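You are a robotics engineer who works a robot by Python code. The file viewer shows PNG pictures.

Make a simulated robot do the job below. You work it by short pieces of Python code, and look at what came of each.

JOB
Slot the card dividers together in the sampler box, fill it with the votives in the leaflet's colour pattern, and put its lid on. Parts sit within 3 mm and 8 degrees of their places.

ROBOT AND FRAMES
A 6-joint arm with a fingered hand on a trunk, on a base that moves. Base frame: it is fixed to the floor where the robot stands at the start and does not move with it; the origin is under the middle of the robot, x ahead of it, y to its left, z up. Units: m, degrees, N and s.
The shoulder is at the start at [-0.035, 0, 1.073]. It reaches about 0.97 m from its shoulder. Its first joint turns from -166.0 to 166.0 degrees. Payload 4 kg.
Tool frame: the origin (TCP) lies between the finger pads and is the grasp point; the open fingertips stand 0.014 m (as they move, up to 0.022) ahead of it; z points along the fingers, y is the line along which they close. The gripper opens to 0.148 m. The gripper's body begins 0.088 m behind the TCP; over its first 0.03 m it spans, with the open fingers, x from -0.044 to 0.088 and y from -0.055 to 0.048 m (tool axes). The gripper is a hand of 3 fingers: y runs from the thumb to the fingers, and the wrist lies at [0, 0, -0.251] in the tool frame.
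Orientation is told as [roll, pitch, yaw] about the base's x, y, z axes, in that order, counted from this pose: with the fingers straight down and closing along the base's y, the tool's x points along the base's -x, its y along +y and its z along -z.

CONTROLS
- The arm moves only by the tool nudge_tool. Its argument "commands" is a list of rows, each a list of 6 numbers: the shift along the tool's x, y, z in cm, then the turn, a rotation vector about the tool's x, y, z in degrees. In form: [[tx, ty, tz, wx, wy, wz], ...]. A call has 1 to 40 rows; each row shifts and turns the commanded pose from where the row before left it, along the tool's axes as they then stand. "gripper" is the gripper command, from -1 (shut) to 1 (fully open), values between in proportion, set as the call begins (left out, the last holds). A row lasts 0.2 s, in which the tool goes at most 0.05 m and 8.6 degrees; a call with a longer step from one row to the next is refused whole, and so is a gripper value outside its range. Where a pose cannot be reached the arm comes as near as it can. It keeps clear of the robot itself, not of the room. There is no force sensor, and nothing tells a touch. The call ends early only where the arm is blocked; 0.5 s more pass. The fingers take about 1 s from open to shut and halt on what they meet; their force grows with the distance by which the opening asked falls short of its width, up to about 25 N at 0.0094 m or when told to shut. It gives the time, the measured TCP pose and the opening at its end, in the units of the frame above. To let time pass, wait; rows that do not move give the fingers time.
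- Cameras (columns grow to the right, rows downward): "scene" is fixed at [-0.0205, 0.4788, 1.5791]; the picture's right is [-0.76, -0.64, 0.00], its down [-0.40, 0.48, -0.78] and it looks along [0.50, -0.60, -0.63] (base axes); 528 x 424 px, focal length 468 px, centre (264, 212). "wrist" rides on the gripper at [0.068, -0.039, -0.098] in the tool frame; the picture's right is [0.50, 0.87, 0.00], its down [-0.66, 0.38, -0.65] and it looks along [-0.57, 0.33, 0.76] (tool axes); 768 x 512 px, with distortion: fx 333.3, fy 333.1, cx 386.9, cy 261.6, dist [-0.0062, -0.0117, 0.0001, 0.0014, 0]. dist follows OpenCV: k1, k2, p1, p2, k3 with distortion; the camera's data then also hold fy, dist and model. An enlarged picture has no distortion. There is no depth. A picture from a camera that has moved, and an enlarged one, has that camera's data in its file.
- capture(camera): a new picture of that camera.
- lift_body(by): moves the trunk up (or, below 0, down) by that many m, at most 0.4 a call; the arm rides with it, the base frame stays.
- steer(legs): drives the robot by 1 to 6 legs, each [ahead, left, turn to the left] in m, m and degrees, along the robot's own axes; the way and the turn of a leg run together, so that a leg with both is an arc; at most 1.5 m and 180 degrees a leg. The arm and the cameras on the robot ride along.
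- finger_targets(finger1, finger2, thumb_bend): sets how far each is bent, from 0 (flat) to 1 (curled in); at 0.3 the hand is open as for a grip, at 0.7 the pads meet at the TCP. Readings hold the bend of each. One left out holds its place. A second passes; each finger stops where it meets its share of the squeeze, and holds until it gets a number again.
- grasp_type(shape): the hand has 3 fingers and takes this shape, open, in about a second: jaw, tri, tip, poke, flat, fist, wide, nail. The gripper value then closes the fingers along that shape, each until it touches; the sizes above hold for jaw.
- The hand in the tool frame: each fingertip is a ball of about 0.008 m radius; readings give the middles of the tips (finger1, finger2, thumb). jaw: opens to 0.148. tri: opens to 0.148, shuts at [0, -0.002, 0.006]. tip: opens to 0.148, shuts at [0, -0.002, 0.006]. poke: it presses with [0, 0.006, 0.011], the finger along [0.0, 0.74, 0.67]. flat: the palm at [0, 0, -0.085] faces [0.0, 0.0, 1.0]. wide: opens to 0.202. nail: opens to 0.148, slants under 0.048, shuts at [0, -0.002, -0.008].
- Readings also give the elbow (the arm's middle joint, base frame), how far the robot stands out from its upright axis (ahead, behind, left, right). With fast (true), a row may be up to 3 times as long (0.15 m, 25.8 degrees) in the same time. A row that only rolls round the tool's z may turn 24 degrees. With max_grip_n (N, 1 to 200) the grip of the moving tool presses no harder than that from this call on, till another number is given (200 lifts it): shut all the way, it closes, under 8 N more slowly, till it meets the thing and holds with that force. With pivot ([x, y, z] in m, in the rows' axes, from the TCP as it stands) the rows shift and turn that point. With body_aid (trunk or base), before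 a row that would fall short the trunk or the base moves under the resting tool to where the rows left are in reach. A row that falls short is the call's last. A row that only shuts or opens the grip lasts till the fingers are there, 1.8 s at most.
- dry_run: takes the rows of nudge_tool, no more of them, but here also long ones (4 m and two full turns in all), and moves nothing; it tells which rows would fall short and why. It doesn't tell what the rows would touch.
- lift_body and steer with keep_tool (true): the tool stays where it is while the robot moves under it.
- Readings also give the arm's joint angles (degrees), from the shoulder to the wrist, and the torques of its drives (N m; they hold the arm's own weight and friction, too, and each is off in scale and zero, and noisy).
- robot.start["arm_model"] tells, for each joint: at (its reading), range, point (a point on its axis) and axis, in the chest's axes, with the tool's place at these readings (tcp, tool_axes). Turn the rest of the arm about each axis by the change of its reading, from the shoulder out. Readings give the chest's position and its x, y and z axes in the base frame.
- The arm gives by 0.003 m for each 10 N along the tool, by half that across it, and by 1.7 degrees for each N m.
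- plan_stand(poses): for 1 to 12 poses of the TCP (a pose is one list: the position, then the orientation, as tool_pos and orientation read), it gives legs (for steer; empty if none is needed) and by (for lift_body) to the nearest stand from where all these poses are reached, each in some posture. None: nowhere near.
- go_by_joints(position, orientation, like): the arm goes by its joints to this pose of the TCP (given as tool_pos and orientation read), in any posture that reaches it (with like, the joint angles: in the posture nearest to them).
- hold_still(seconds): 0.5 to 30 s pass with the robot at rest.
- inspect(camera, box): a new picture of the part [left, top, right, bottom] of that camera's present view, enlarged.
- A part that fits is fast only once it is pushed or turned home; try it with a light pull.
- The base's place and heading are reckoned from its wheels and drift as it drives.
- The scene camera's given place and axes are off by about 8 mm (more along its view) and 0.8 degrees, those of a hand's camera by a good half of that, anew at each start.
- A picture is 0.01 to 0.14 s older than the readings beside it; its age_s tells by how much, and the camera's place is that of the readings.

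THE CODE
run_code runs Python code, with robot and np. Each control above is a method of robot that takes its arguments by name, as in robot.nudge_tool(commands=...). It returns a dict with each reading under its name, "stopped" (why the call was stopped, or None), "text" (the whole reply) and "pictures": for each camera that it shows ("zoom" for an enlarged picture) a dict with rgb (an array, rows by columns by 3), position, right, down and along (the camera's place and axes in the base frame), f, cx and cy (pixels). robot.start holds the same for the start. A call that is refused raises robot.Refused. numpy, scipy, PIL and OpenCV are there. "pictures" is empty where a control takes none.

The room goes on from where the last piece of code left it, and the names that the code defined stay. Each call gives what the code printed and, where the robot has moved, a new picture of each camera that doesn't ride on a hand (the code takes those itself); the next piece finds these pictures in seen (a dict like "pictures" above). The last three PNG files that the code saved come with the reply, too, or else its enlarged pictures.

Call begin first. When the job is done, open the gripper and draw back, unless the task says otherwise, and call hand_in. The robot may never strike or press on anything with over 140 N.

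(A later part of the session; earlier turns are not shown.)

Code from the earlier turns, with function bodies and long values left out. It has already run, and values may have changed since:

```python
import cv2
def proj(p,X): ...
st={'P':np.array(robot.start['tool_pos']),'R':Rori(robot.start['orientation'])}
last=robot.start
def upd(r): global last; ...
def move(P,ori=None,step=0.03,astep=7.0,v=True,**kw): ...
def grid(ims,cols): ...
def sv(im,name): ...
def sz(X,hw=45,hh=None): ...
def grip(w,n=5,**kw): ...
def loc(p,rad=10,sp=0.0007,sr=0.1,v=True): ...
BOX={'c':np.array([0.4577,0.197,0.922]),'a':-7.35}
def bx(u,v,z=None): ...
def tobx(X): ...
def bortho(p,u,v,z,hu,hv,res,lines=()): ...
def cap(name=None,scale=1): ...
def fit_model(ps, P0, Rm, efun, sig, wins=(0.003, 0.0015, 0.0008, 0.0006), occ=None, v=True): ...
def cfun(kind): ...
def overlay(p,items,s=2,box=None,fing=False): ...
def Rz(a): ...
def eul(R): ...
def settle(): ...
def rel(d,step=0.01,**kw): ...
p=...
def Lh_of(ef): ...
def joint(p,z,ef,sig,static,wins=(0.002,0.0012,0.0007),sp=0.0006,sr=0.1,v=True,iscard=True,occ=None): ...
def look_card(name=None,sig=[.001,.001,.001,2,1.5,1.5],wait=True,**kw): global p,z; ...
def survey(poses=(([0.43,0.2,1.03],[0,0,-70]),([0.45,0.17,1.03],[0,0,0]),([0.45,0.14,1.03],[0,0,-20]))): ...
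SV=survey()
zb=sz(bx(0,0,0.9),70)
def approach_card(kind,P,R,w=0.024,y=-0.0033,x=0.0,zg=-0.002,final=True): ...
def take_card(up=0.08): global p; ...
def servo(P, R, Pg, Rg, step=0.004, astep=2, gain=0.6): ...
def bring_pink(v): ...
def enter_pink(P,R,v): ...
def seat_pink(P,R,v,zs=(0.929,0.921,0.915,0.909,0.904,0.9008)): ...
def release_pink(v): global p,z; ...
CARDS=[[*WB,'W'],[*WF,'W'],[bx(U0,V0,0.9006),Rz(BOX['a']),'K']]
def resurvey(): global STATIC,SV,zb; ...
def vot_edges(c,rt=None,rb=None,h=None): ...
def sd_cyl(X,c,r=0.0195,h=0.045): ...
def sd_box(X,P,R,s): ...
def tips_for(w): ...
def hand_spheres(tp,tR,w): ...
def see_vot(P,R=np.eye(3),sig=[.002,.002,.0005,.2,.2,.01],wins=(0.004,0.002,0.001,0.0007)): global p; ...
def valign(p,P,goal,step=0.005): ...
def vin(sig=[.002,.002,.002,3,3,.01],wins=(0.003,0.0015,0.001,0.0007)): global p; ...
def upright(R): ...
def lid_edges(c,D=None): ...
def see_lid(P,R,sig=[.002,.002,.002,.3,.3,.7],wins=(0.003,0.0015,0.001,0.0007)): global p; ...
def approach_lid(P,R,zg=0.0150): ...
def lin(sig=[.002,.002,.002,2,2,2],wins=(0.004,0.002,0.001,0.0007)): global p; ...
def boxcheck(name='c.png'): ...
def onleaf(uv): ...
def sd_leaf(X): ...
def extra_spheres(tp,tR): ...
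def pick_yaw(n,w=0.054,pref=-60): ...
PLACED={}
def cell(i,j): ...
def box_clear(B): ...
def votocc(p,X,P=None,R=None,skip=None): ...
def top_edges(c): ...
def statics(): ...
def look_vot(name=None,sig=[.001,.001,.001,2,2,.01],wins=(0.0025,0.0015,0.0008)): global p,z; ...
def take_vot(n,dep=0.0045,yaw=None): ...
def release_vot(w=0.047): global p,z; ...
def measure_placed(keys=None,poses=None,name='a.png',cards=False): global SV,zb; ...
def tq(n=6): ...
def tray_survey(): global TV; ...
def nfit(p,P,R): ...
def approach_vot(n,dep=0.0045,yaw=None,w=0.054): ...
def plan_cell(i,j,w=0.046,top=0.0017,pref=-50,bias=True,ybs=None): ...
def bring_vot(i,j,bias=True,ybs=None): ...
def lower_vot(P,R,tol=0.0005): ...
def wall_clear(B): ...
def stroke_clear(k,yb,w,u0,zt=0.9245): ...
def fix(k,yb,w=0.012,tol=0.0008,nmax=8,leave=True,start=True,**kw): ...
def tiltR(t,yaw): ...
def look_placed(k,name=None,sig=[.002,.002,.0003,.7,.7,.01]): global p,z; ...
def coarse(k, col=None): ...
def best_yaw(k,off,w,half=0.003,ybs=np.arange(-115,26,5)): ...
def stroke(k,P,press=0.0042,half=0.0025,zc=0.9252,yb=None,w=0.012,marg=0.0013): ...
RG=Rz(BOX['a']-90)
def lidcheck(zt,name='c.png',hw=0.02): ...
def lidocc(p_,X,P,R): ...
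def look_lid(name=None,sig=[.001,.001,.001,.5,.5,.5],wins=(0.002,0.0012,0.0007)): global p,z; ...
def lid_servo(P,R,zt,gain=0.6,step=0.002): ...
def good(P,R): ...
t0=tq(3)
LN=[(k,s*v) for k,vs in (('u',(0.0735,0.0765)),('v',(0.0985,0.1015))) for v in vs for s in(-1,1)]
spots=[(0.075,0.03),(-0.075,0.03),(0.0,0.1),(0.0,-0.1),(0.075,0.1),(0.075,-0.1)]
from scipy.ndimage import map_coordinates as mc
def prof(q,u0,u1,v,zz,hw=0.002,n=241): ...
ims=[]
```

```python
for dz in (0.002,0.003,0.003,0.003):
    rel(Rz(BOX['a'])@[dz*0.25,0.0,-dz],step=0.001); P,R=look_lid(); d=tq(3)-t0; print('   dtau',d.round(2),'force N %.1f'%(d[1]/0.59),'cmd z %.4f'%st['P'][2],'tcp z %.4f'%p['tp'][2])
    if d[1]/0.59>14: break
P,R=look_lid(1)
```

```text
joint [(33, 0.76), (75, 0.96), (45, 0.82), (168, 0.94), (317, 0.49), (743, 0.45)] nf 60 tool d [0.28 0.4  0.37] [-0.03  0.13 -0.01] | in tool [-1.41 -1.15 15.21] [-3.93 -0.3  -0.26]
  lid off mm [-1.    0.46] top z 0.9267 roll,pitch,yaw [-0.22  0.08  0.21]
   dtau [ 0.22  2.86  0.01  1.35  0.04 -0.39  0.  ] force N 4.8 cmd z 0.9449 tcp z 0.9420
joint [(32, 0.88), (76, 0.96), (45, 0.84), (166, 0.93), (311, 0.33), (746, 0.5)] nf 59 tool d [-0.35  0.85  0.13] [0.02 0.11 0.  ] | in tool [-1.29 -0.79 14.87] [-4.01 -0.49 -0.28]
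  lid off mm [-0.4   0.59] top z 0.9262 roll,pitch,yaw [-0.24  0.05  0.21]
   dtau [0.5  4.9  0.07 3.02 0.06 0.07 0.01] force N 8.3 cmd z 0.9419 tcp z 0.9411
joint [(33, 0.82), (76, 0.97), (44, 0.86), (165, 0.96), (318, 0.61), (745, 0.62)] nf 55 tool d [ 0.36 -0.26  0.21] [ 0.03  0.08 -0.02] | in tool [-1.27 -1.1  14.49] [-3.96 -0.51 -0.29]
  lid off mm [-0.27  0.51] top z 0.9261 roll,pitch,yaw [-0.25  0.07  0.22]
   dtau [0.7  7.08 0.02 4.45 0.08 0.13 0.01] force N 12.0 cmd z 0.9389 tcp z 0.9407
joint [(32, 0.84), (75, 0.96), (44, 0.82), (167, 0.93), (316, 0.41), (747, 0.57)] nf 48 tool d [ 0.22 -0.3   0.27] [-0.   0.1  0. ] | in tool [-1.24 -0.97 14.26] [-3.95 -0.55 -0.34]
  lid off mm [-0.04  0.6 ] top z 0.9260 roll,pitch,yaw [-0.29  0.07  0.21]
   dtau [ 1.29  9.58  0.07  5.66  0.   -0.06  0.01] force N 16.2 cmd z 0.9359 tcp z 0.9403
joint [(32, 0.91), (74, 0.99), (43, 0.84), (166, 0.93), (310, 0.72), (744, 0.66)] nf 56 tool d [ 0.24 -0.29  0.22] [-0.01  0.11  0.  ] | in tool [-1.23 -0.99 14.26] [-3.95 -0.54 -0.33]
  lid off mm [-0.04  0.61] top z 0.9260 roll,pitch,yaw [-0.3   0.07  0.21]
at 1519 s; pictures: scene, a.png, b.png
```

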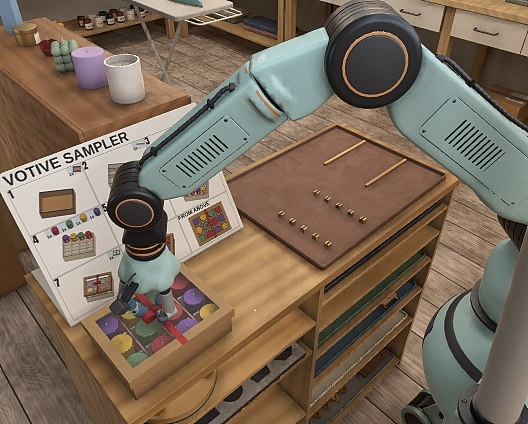

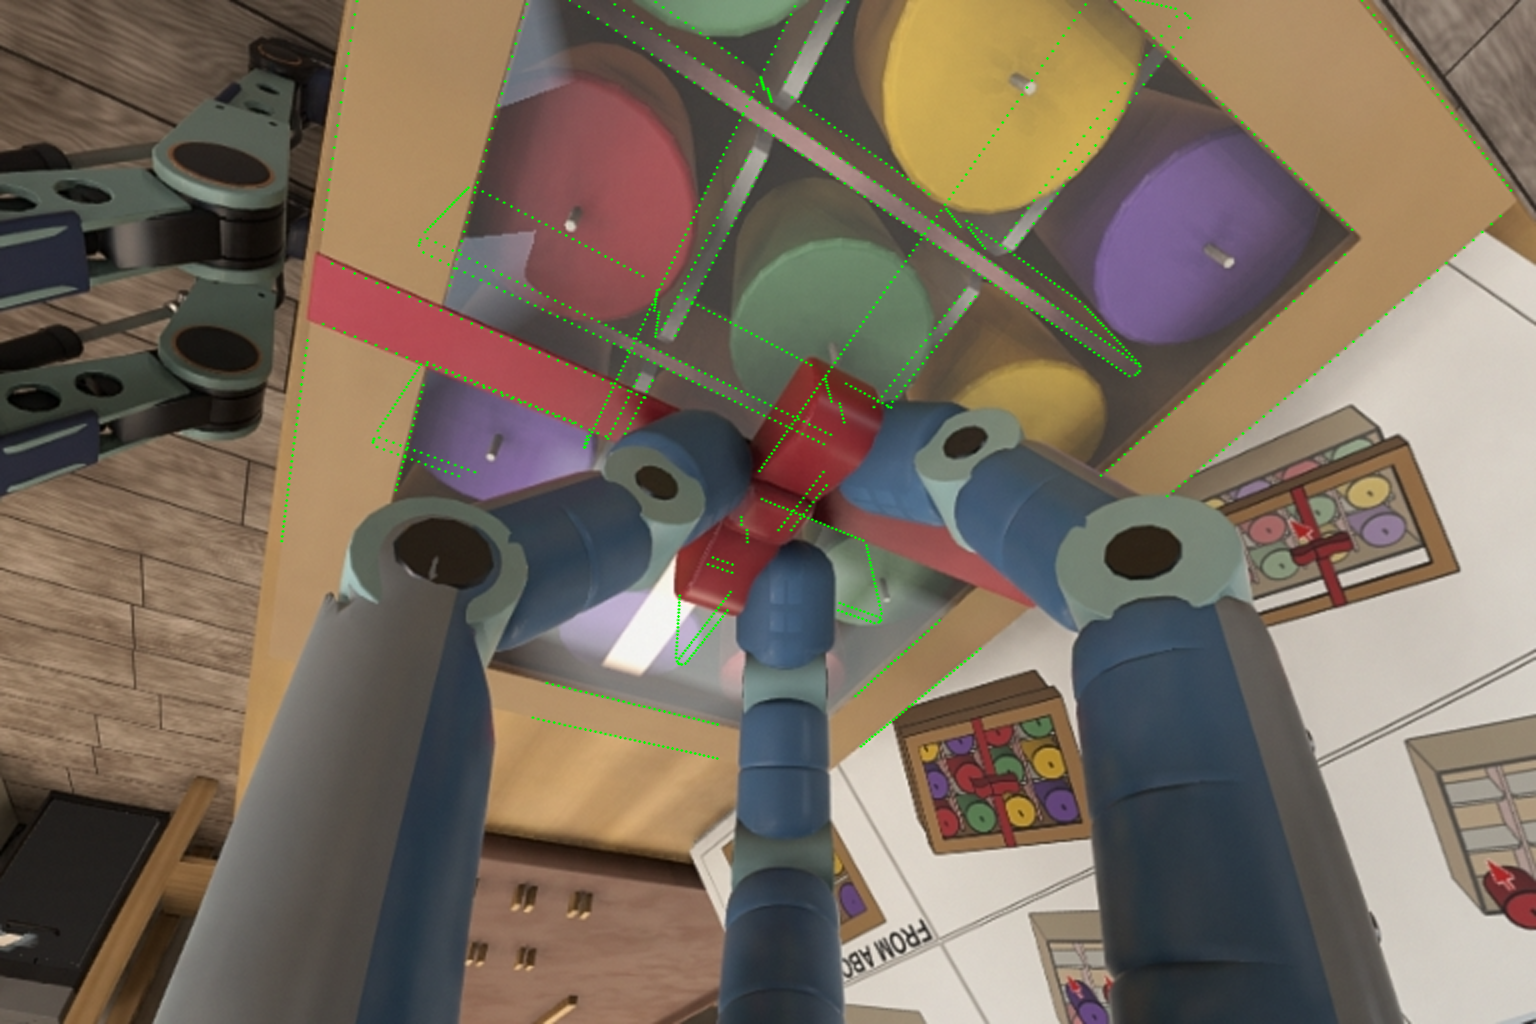

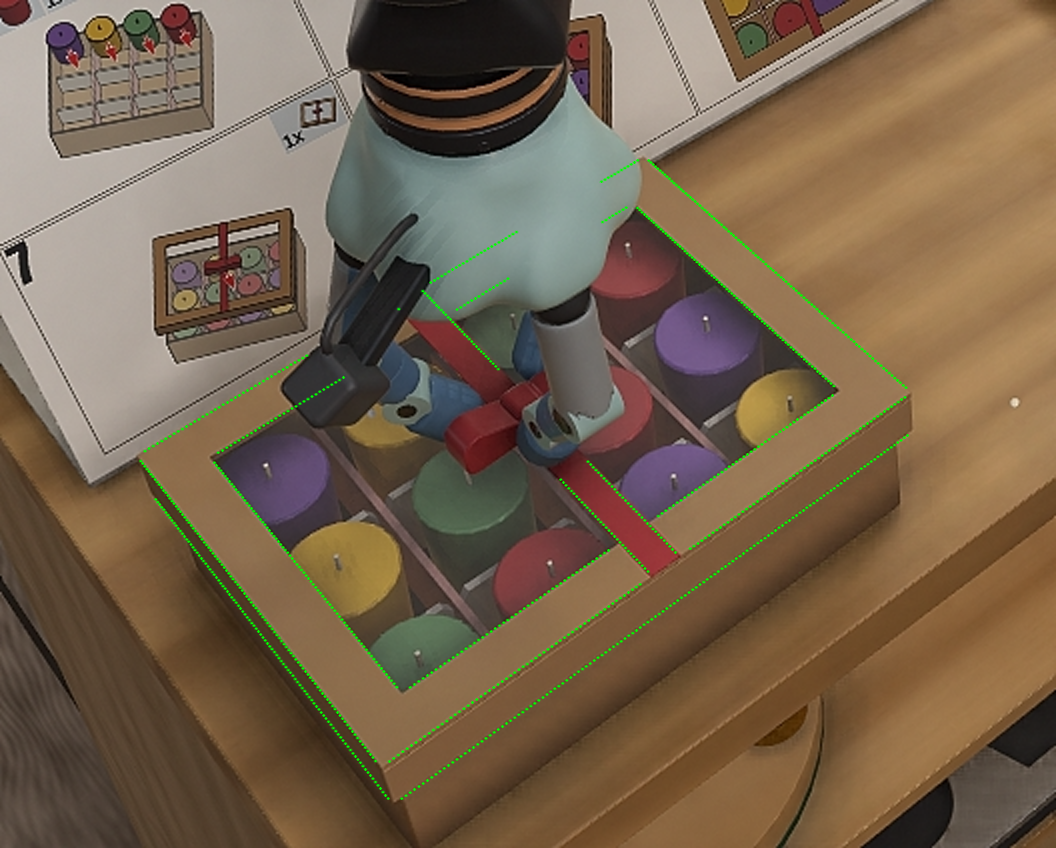

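```python
rel(Rz(BOX['a'])@[-0.0024,0,0.0095],step=0.0015); P,R=look_lid(); print((tq(3)-t0).round(2))
grip(0.045,n=6); P,R=look_lid()
rel([0,0,0.02],step=0.005); rel([0,0,0.05],step=0.015)
grip(0.1,n=2)
SV2=survey((([0.45,0.17,1.03],[0,0,-15]),([0.50,0.2,1.04],[0,0,-50]),([0.45,0.22,1.03],[0,0,-90]),([0.44,0.2,1.04],[0,0,-50])))
move([0.42,-0.05,1.03],[0,0,-60],v=False); zb=sz(bx(0,0,0.9),75)
PL,RL=fit_model(SV2+[zb],P,R,lid_edges,[.001,.001,.001,.5,.5,.5],wins=(0.002,0.0012,0.0008))
print('lid',(tobx(PL)*1000).round(2),PL[2],eul(RG.T@RL).round(2))
sv(zb['rgb'],'b.png')
ims=[]
for q in SV2:
    im=bortho(q,0,0,0.9122,0.09,0.115,0.00033)
    for k in PLACED:
        u,v=cell(*k); cpx=(int(round(((0.115-v)/0.00033-.5)*4)),int(round(((0.09-u)/0.00033-.5)*4)))
        cv2.circle(im,cpx,int(0.0195/0.00033*4),(0,255,255),1,cv2.LINE_AA,2); cv2.circle(im,cpx,int(0.003/0.00033*4),(255,255,255),1,cv2.LINE_AA,2)
    ims.append(im)
sv(grid(ims,2),'a.png')
```

```text
joint [(34, 0.82), (74, 0.97), (45, 0.82), (169, 0.93), (1, 0.0), (303, 0.19), (739, 0.3)] nf 62 tool d [0.87 0.03 0.47] [-0.02  0.06  0.02] | in tool [-1.22 -1.76 14.88] [-3.94 -0.36 -0.35]
  lid off mm [-1.19  0.49] top z 0.9265 roll,pitch,yaw [-0.23  0.06  0.13]
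[-1.03  2.57  0.03  2.45  0.36  0.69  0.  ]
grip 0.045 -> 0.0412 [0.6, 0.6, 0.58] [[0.0226, 0.0132, 0.0053], [-0.0229, 0.0134, 0.0055], [0.0, -0.0268, 0.0043]]
joint [(5, 0.4), (30, 0.1), (49, 0.86), (150, 0.69), (241, 0.21), (526, 0.55)] nf 41 tool d [-0.59  1.19  0.46] [-0.04  0.08 -0.12] | in tool [-0.9  -1.23 13.82] [-3.84 -0.19 -0.25]
  lid off mm [-1.91  0.76] top z 0.9268 roll,pitch,yaw [-0.25  0.12  0.25]
grip 0.1 -> 0.0996 [0.43, 0.43, 0.44] [[0.0497, 0.0297, 0.0058], [-0.0489, 0.029, 0.0062], [-0.0004, -0.0578, 0.0052]]
loc n 102 inl 88 med 0.33 d [ 0.37 -0.49  0.07] [ 0.08 -0.04 -0.09]
loc n 134 inl 107 med 0.29 d [ 0.5  -0.32  0.12] [ 0.   -0.02  0.07]
loc n 86 inl 72 med 0.28 d [-0.18 -0.26  0.56] [-0.03 -0.1  -0.04]
loc n 121 inl 105 med 0.25 d [-0.01 -1.13  0.17] [-0.03 -0.02 -0.04]
fit n 1959 inl 0.51 d mm [ 0.14 -0.14 -0.63] deg [0.44 0.05 0.12] sd [0.02 0.03 0.03 0.03 0.02 0.02]
lid [-2.05  0.61] 0.926177535477783 [0.19 0.16 0.37]
at 1540 s; pictures: scene, b.png, a.png
```

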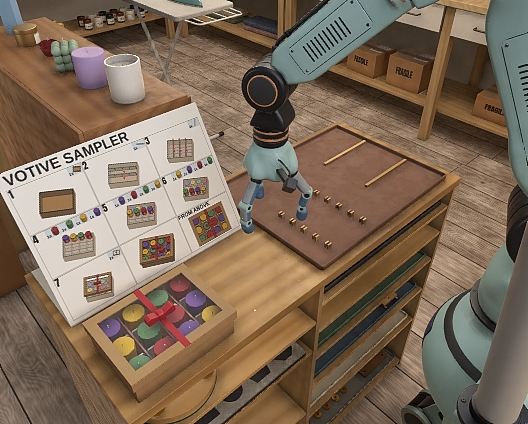

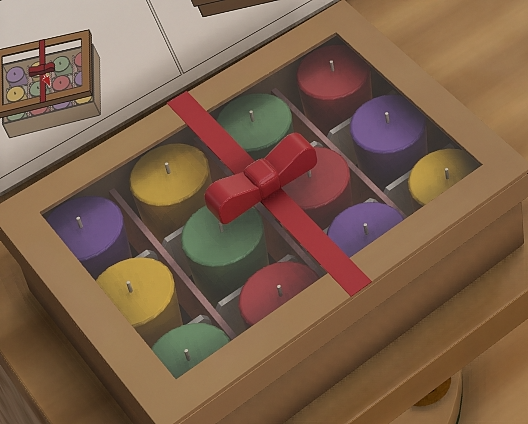

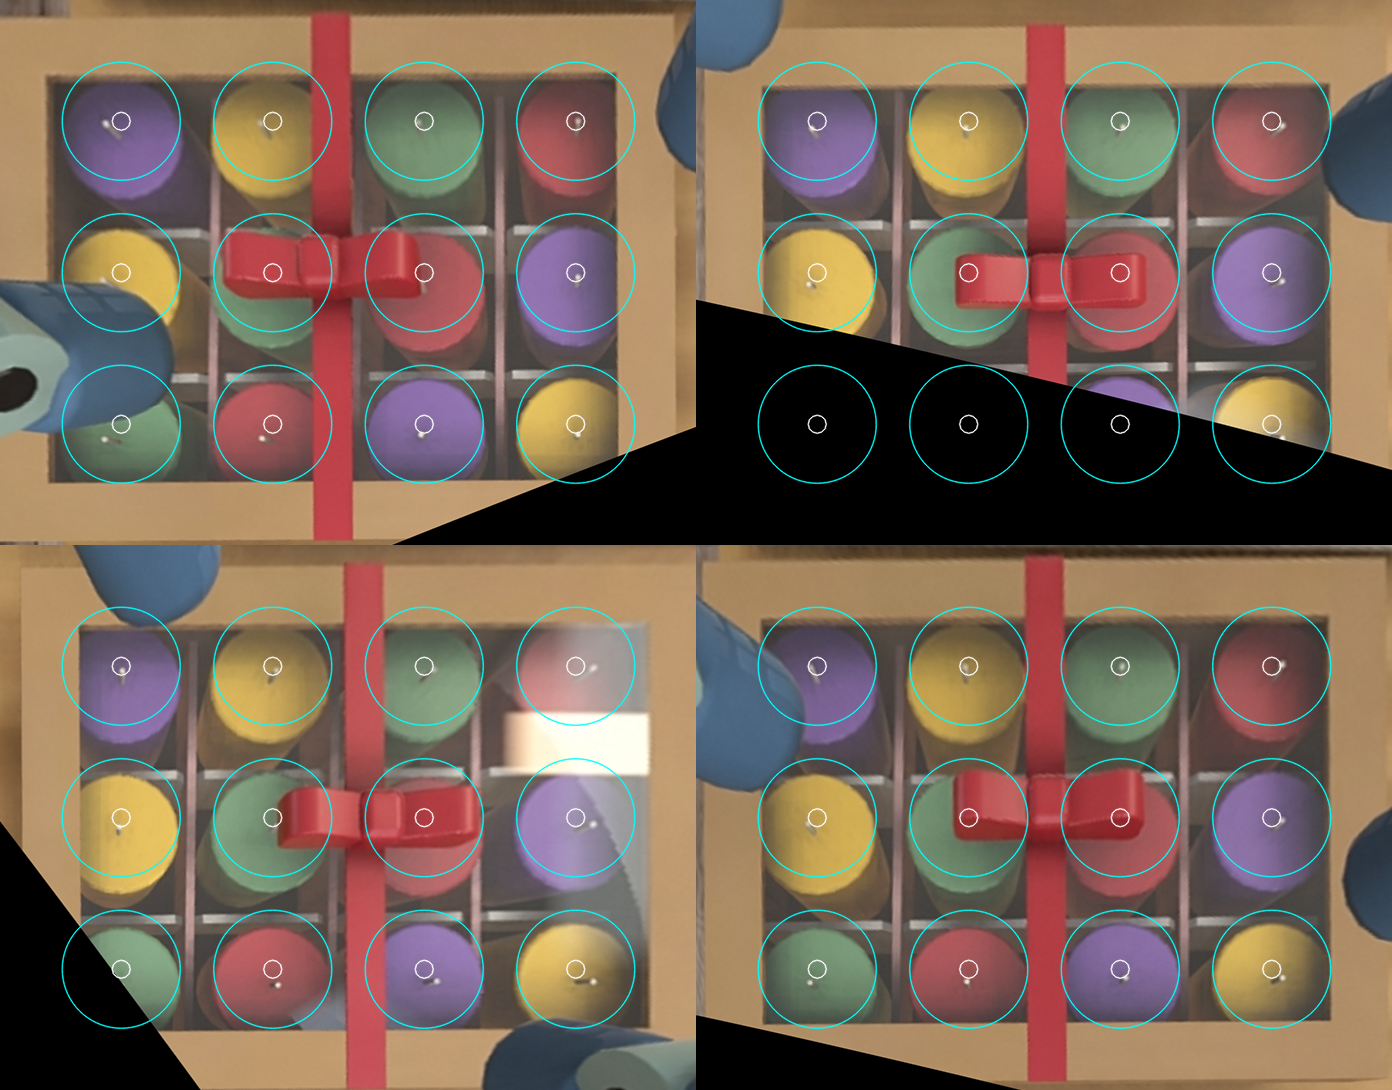

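```python
PL,RL=fit_model(SV2+[zb],bx(-0.006,0.0005,0.9262),RG,lid_edges,[.003,.002,.001,.5,.5,.7],wins=(0.003,0.002,0.0012,0.0008))
print('lid',(tobx(PL)*1000).round(2),'%.4f'%PL[2],eul(RG.T@RL).round(2))
def lidocc2(p_,X):
    o=RL.T@(np.array(p_['position'])-PL); Y=(X-PL)@RL; ok=np.ones(len(X),bool)
    for zz in (0,-0.003):
        s=(zz-Y[:,2])/(o[2]-Y[:,2]); W=Y+(o-Y)*s[:,None]; ok&=(abs(W[:,0])<0.0855)&(abs(W[:,1])<0.0605)&(abs(W[:,0])>0.0075)
    for zz in (0,0.008,0.016):
        s=(zz-Y[:,2])/(o[2]-Y[:,2]); W=Y+(o-Y)*s[:,None]; ok&=~((abs(W[:,0])<0.030)&(abs(W[:,1])<0.009))
    return ok
OLD={k:v.copy() for k,v in PLACED.items()}; sh_=Rz(BOX['a'])@[-0.0055,0,0]
for k in PLACED: PLACED[k]=OLD[k]+sh_
for k in sorted(PLACED):
    P,R=fit_model(SV2+[zb],PLACED[k]+[0,0,0.0007],np.eye(3),top_edges,[.002,.002,.0005,.1,.1,.01],occ=lambda p_,X:lidocc2(p_,X)&votocc(p_,X,skip=k),wins=(0.002,0.0012,0.001),v=False)
    PLACED[k]=np.array([*P[:2],0.9116]); print(k,'moved mm',((tobx(P)-tobx(OLD[k]))*1000).round(2),'z %.4f'%P[2])
oc0=None; NC=[]
for a_,b_,k_ in CARDS:
    a2,b2=fit_model(SV2+[zb],a_+sh_,b_,cfun(k_),[.001,.001,.0007,.5,.3,.7],occ=lambda p_,X:lidocc2(p_,X)&votocc(p_,X),wins=(0.002,0.0012,0.0008),v=False); NC.append((a2,b2,k_))
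    print(k_,'moved mm',((tobx(a2)-tobx(a_))*1000).round(2),'z %.4f'%a2[2],eul(b_.T@b2).round(2))
zf=sz(bx(-0.03,0,0.885),85); sv(overlay(zf,[(PL,RL,lid_edges)]),'b.png')
```

```text
fit n 2798 inl 0.74 d mm [-0.09 -1.14  0.  ] deg [-0.08  0.14  0.38] sd [0.01 0.01 0.02 0.02 0.02 0.01]
lid [-7.14  0.59] 0.9262 [-0.08  0.14  0.38]
(0, 0) moved mm [-6.21  0.63] z 0.9122
(0, 1) moved mm [-5.82  0.67] z 0.9126
(0, 2) moved mm [-5.45  0.3 ] z 0.9120
(0, 3) moved mm [-5.65  0.39] z 0.9123
(1, 0) moved mm [-6.18  0.21] z 0.9124
(1, 1) moved mm [-5.97  0.44] z 0.9122
(1, 2) moved mm [-5.48 -0.16] z 0.9119
(1, 3) moved mm [-5.33  0.13] z 0.9123
(2, 0) moved mm [-6.3 -0. ] z 0.9124
(2, 1) moved mm [-6.59 -0.04] z 0.9127
(2, 2) moved mm [-5.88 -0.24] z 0.9121
(2, 3) moved mm [-5.34 -0.24] z 0.9122
W moved mm [-5.6   0.09] z 0.8999 [-0.01 -0.21  0.23]
W moved mm [-5.83  0.49] z 0.9000 [0.32 0.08 0.38]
K moved mm [-5.22  0.31] z 0.9008 [1.56 0.04 0.26]
K moved mm [-6.53  0.17] z 0.9006 [0.31 0.03 0.36]
K moved mm [-5.39  0.27] z 0.9006 [1.16 0.09 0.35]
at 1540 s; pictures: b.png
```

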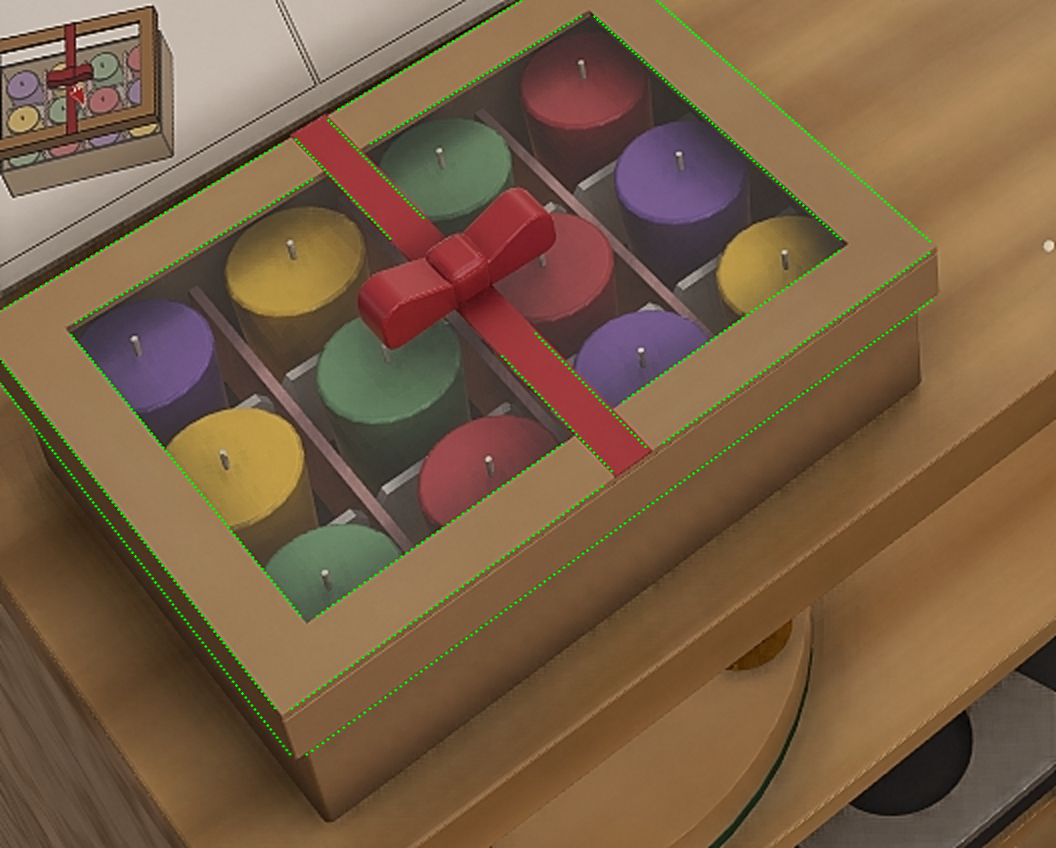

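```python
import glob,os
BOX0=dict(BOX); BOX['c']=bx(-0.0058-0.0004,0.0002); BOX['a']+=0.35
for k in sorted(PLACED): o=(tobx(PLACED[k])-cell(*k))*1000; print(k,o.round(2),'|%.2f|'%np.linalg.norm(o))
for a_,b_,k_ in NC: print(k_,(tobx(a_)*1000).round(2))
print('lid',(tobx(PL)*1000).round(2))
cs=[(-0.0765,0.1015),(-0.0765,-0.1015)]
Zb=[sz(bx(*c,0.8636),20) for c in cs]
ims=[bortho(z_,*c,zz,0.012,0.012,0.00007,[('u',-0.0765),('v',0.1015),('v',-0.1015)]) for zz in (0.862,0.8636) for z_,c in zip(Zb,cs)]
sv(grid(ims,4),'c.png')
# a side look with the wrist camera at the right wall and the lid's skirt
move([0.45,0.0,0.97],[0,0,25],v=False); settle(); q=loc(cap())
def wall_edges(c):
    E=[]
    for s in(-1,1):
        if s*c[0]>0.0765+0.02: E.append(([s*0.0765,-0.095,0],[s*0.0765,0.095,0],None))
        if s*c[1]>0.1015+0.02: E.append(([-0.07,s*0.1015,0],[0.07,s*0.1015,0],None))
        for t in(-1,1):
            if (s*c[0]>0.0765)!=(t*c[1]>0.1015): E.append(([s*0.0762,t*0.1012,0.003],[s*0.0762,t*0.1012,0.028],None))
    return E
zf=sz(bx(-0.03,0,0.885),85)
Pb,Rb_=fit_model([q,zf],bx(0,0,0.8630),Rz(BOX['a']),wall_edges,[.002,.002,.002,.1,.1,.5],wins=(0.003,0.0015,0.001))
print('box walls off',(tobx(Pb)*1000).round(2),'%.4f'%Pb[2],eul(Rb_)[2]-BOX['a'])
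sv(overlay(q,[(Pb,Rb_,wall_edges),(PL,RL,lid_edges)]),'a.png')
move([0.38,-0.12,1.05],[0,0,-30],gripper=1.0,v=True)
```

```text
(0, 0) [ 0.71 -0.82] |1.09|
(0, 1) [0.5 0.4] |0.65|
(0, 2) [ 0.81 -0.11] |0.82|
(0, 3) [ 0.57 -0.84] |1.02|
(1, 0) [1.36 0.16] |1.36|
(1, 1) [1.09 0.63] |1.26|
(1, 2) [-0.26 -0.82] |0.86|
(1, 3) [ 1.12 -0.35] |1.17|
(2, 0) [ 0.77 -0.04] |0.77|
(2, 1) [0.45 0.18] |0.48|
(2, 2) [ 1.63 -0.5 ] |1.70|
(2, 3) [ 1.52 -0.15] |1.53|
W [25.63 -0.06]
W [-25.01   1.27]
K [0.11 0.27]
K [-0.57 50.08]
K [ -0.46 -49.6 ]
lid [-0.94  0.4 ]
loc n 61 inl 46 med 0.44 d [ 0.18 -0.41  0.36] [ 0.03 -0.07 -0.05]
fit n 251 inl 0.95 d mm [ 0.11  0.47 -0.44] deg [0.11 0.11 0.01] sd [0.08 0.04 0.09 0.06 0.07 0.03]
box walls off [0.11 0.47] 0.8626 0.007679794238242721
t 1545.5 pos [0.3756, -0.1229, 1.0459] ori [-0.3, 0.2, -30.5] w 0.1479 J [-14.6, 5.1, 0.0, 122.3, -2.2, 46.9, -50.9] stop None
   err mm [-4.4 -2.9 -4.1]
at 1546 s; pictures: scene, c.png, a.png
```

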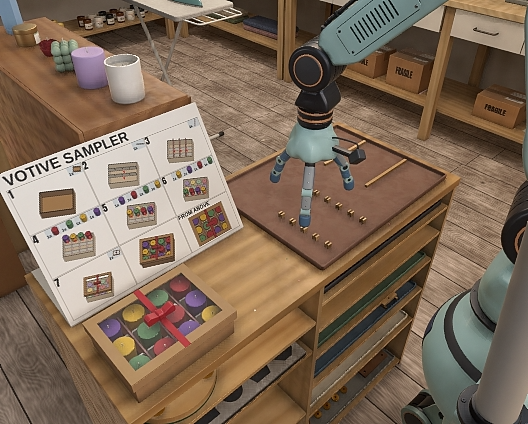

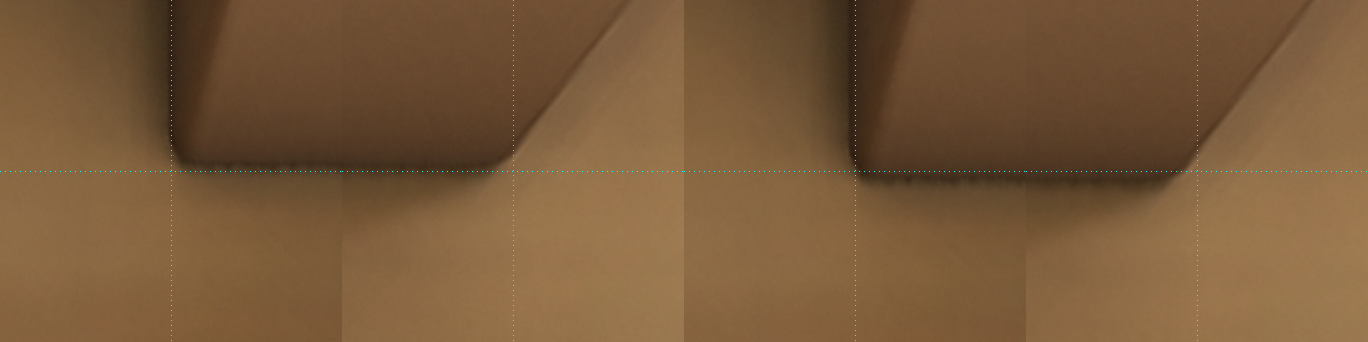

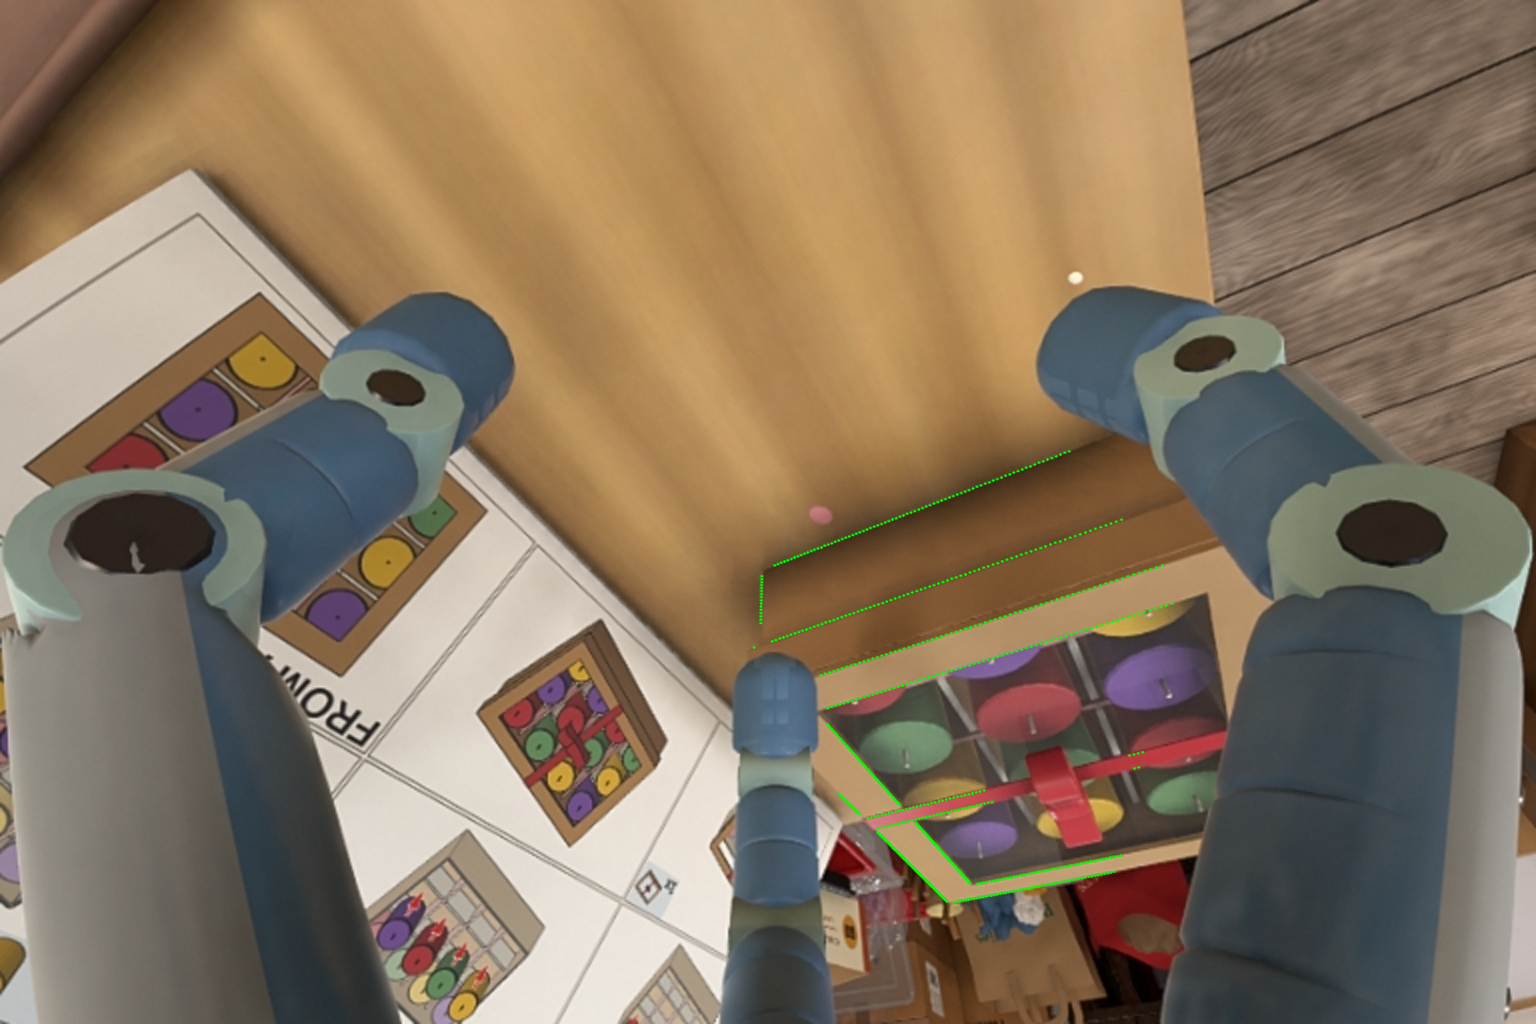

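```python
upd(robot.hold_still(seconds=2))
a=robot.start['pictures']['scene']['rgb']; b=robot.capture(camera='scene')['pictures']['scene']['rgb']
d=np.clip(np.abs(cv2.GaussianBlur(a.astype(np.float32),(0,0),0.8)-cv2.GaussianBlur(b.astype(np.float32),(0,0),0.8))*3,0,255).astype(np.uint8)
sv(np.hstack([a,b,d]),'a.png'); print(last['gripper_width'],last['tool_pos'])
```

```text
0.1479 [0.376, -0.1224, 1.0456]
at 1548 s; pictures: scene, a.png
```

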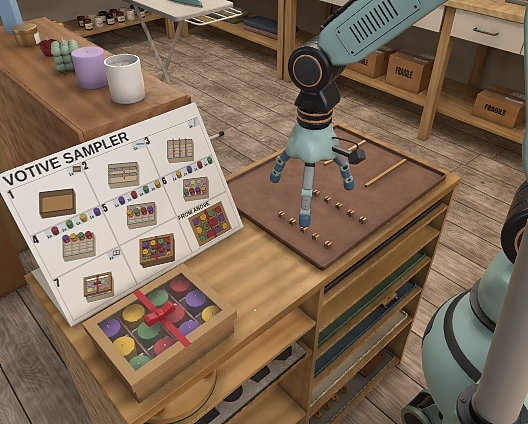

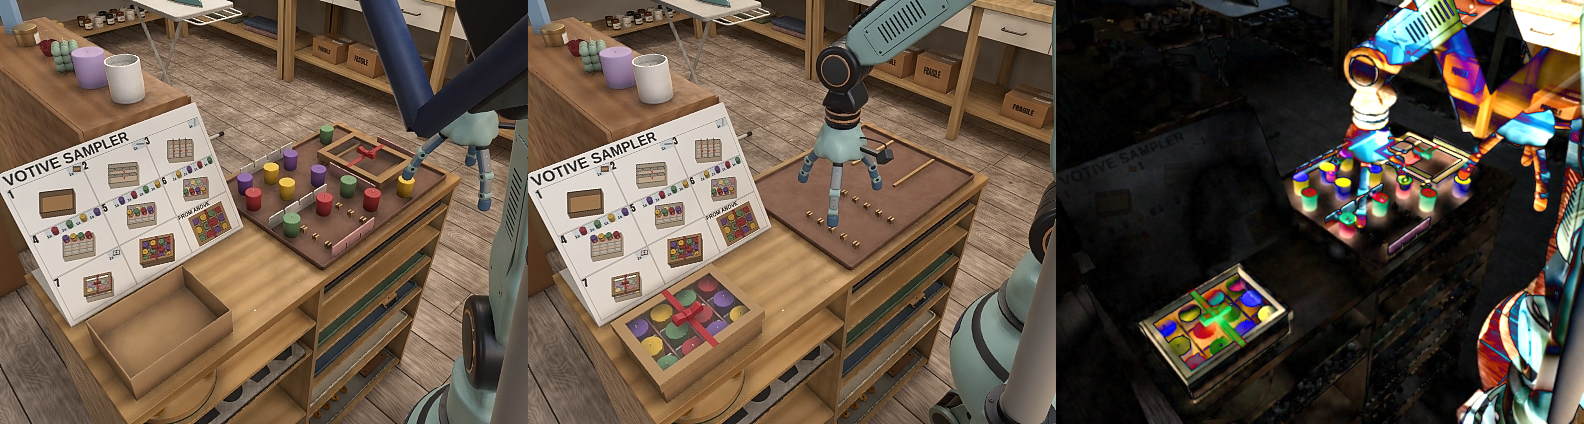

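Request:
hand_in()

```text
Handed in.
```

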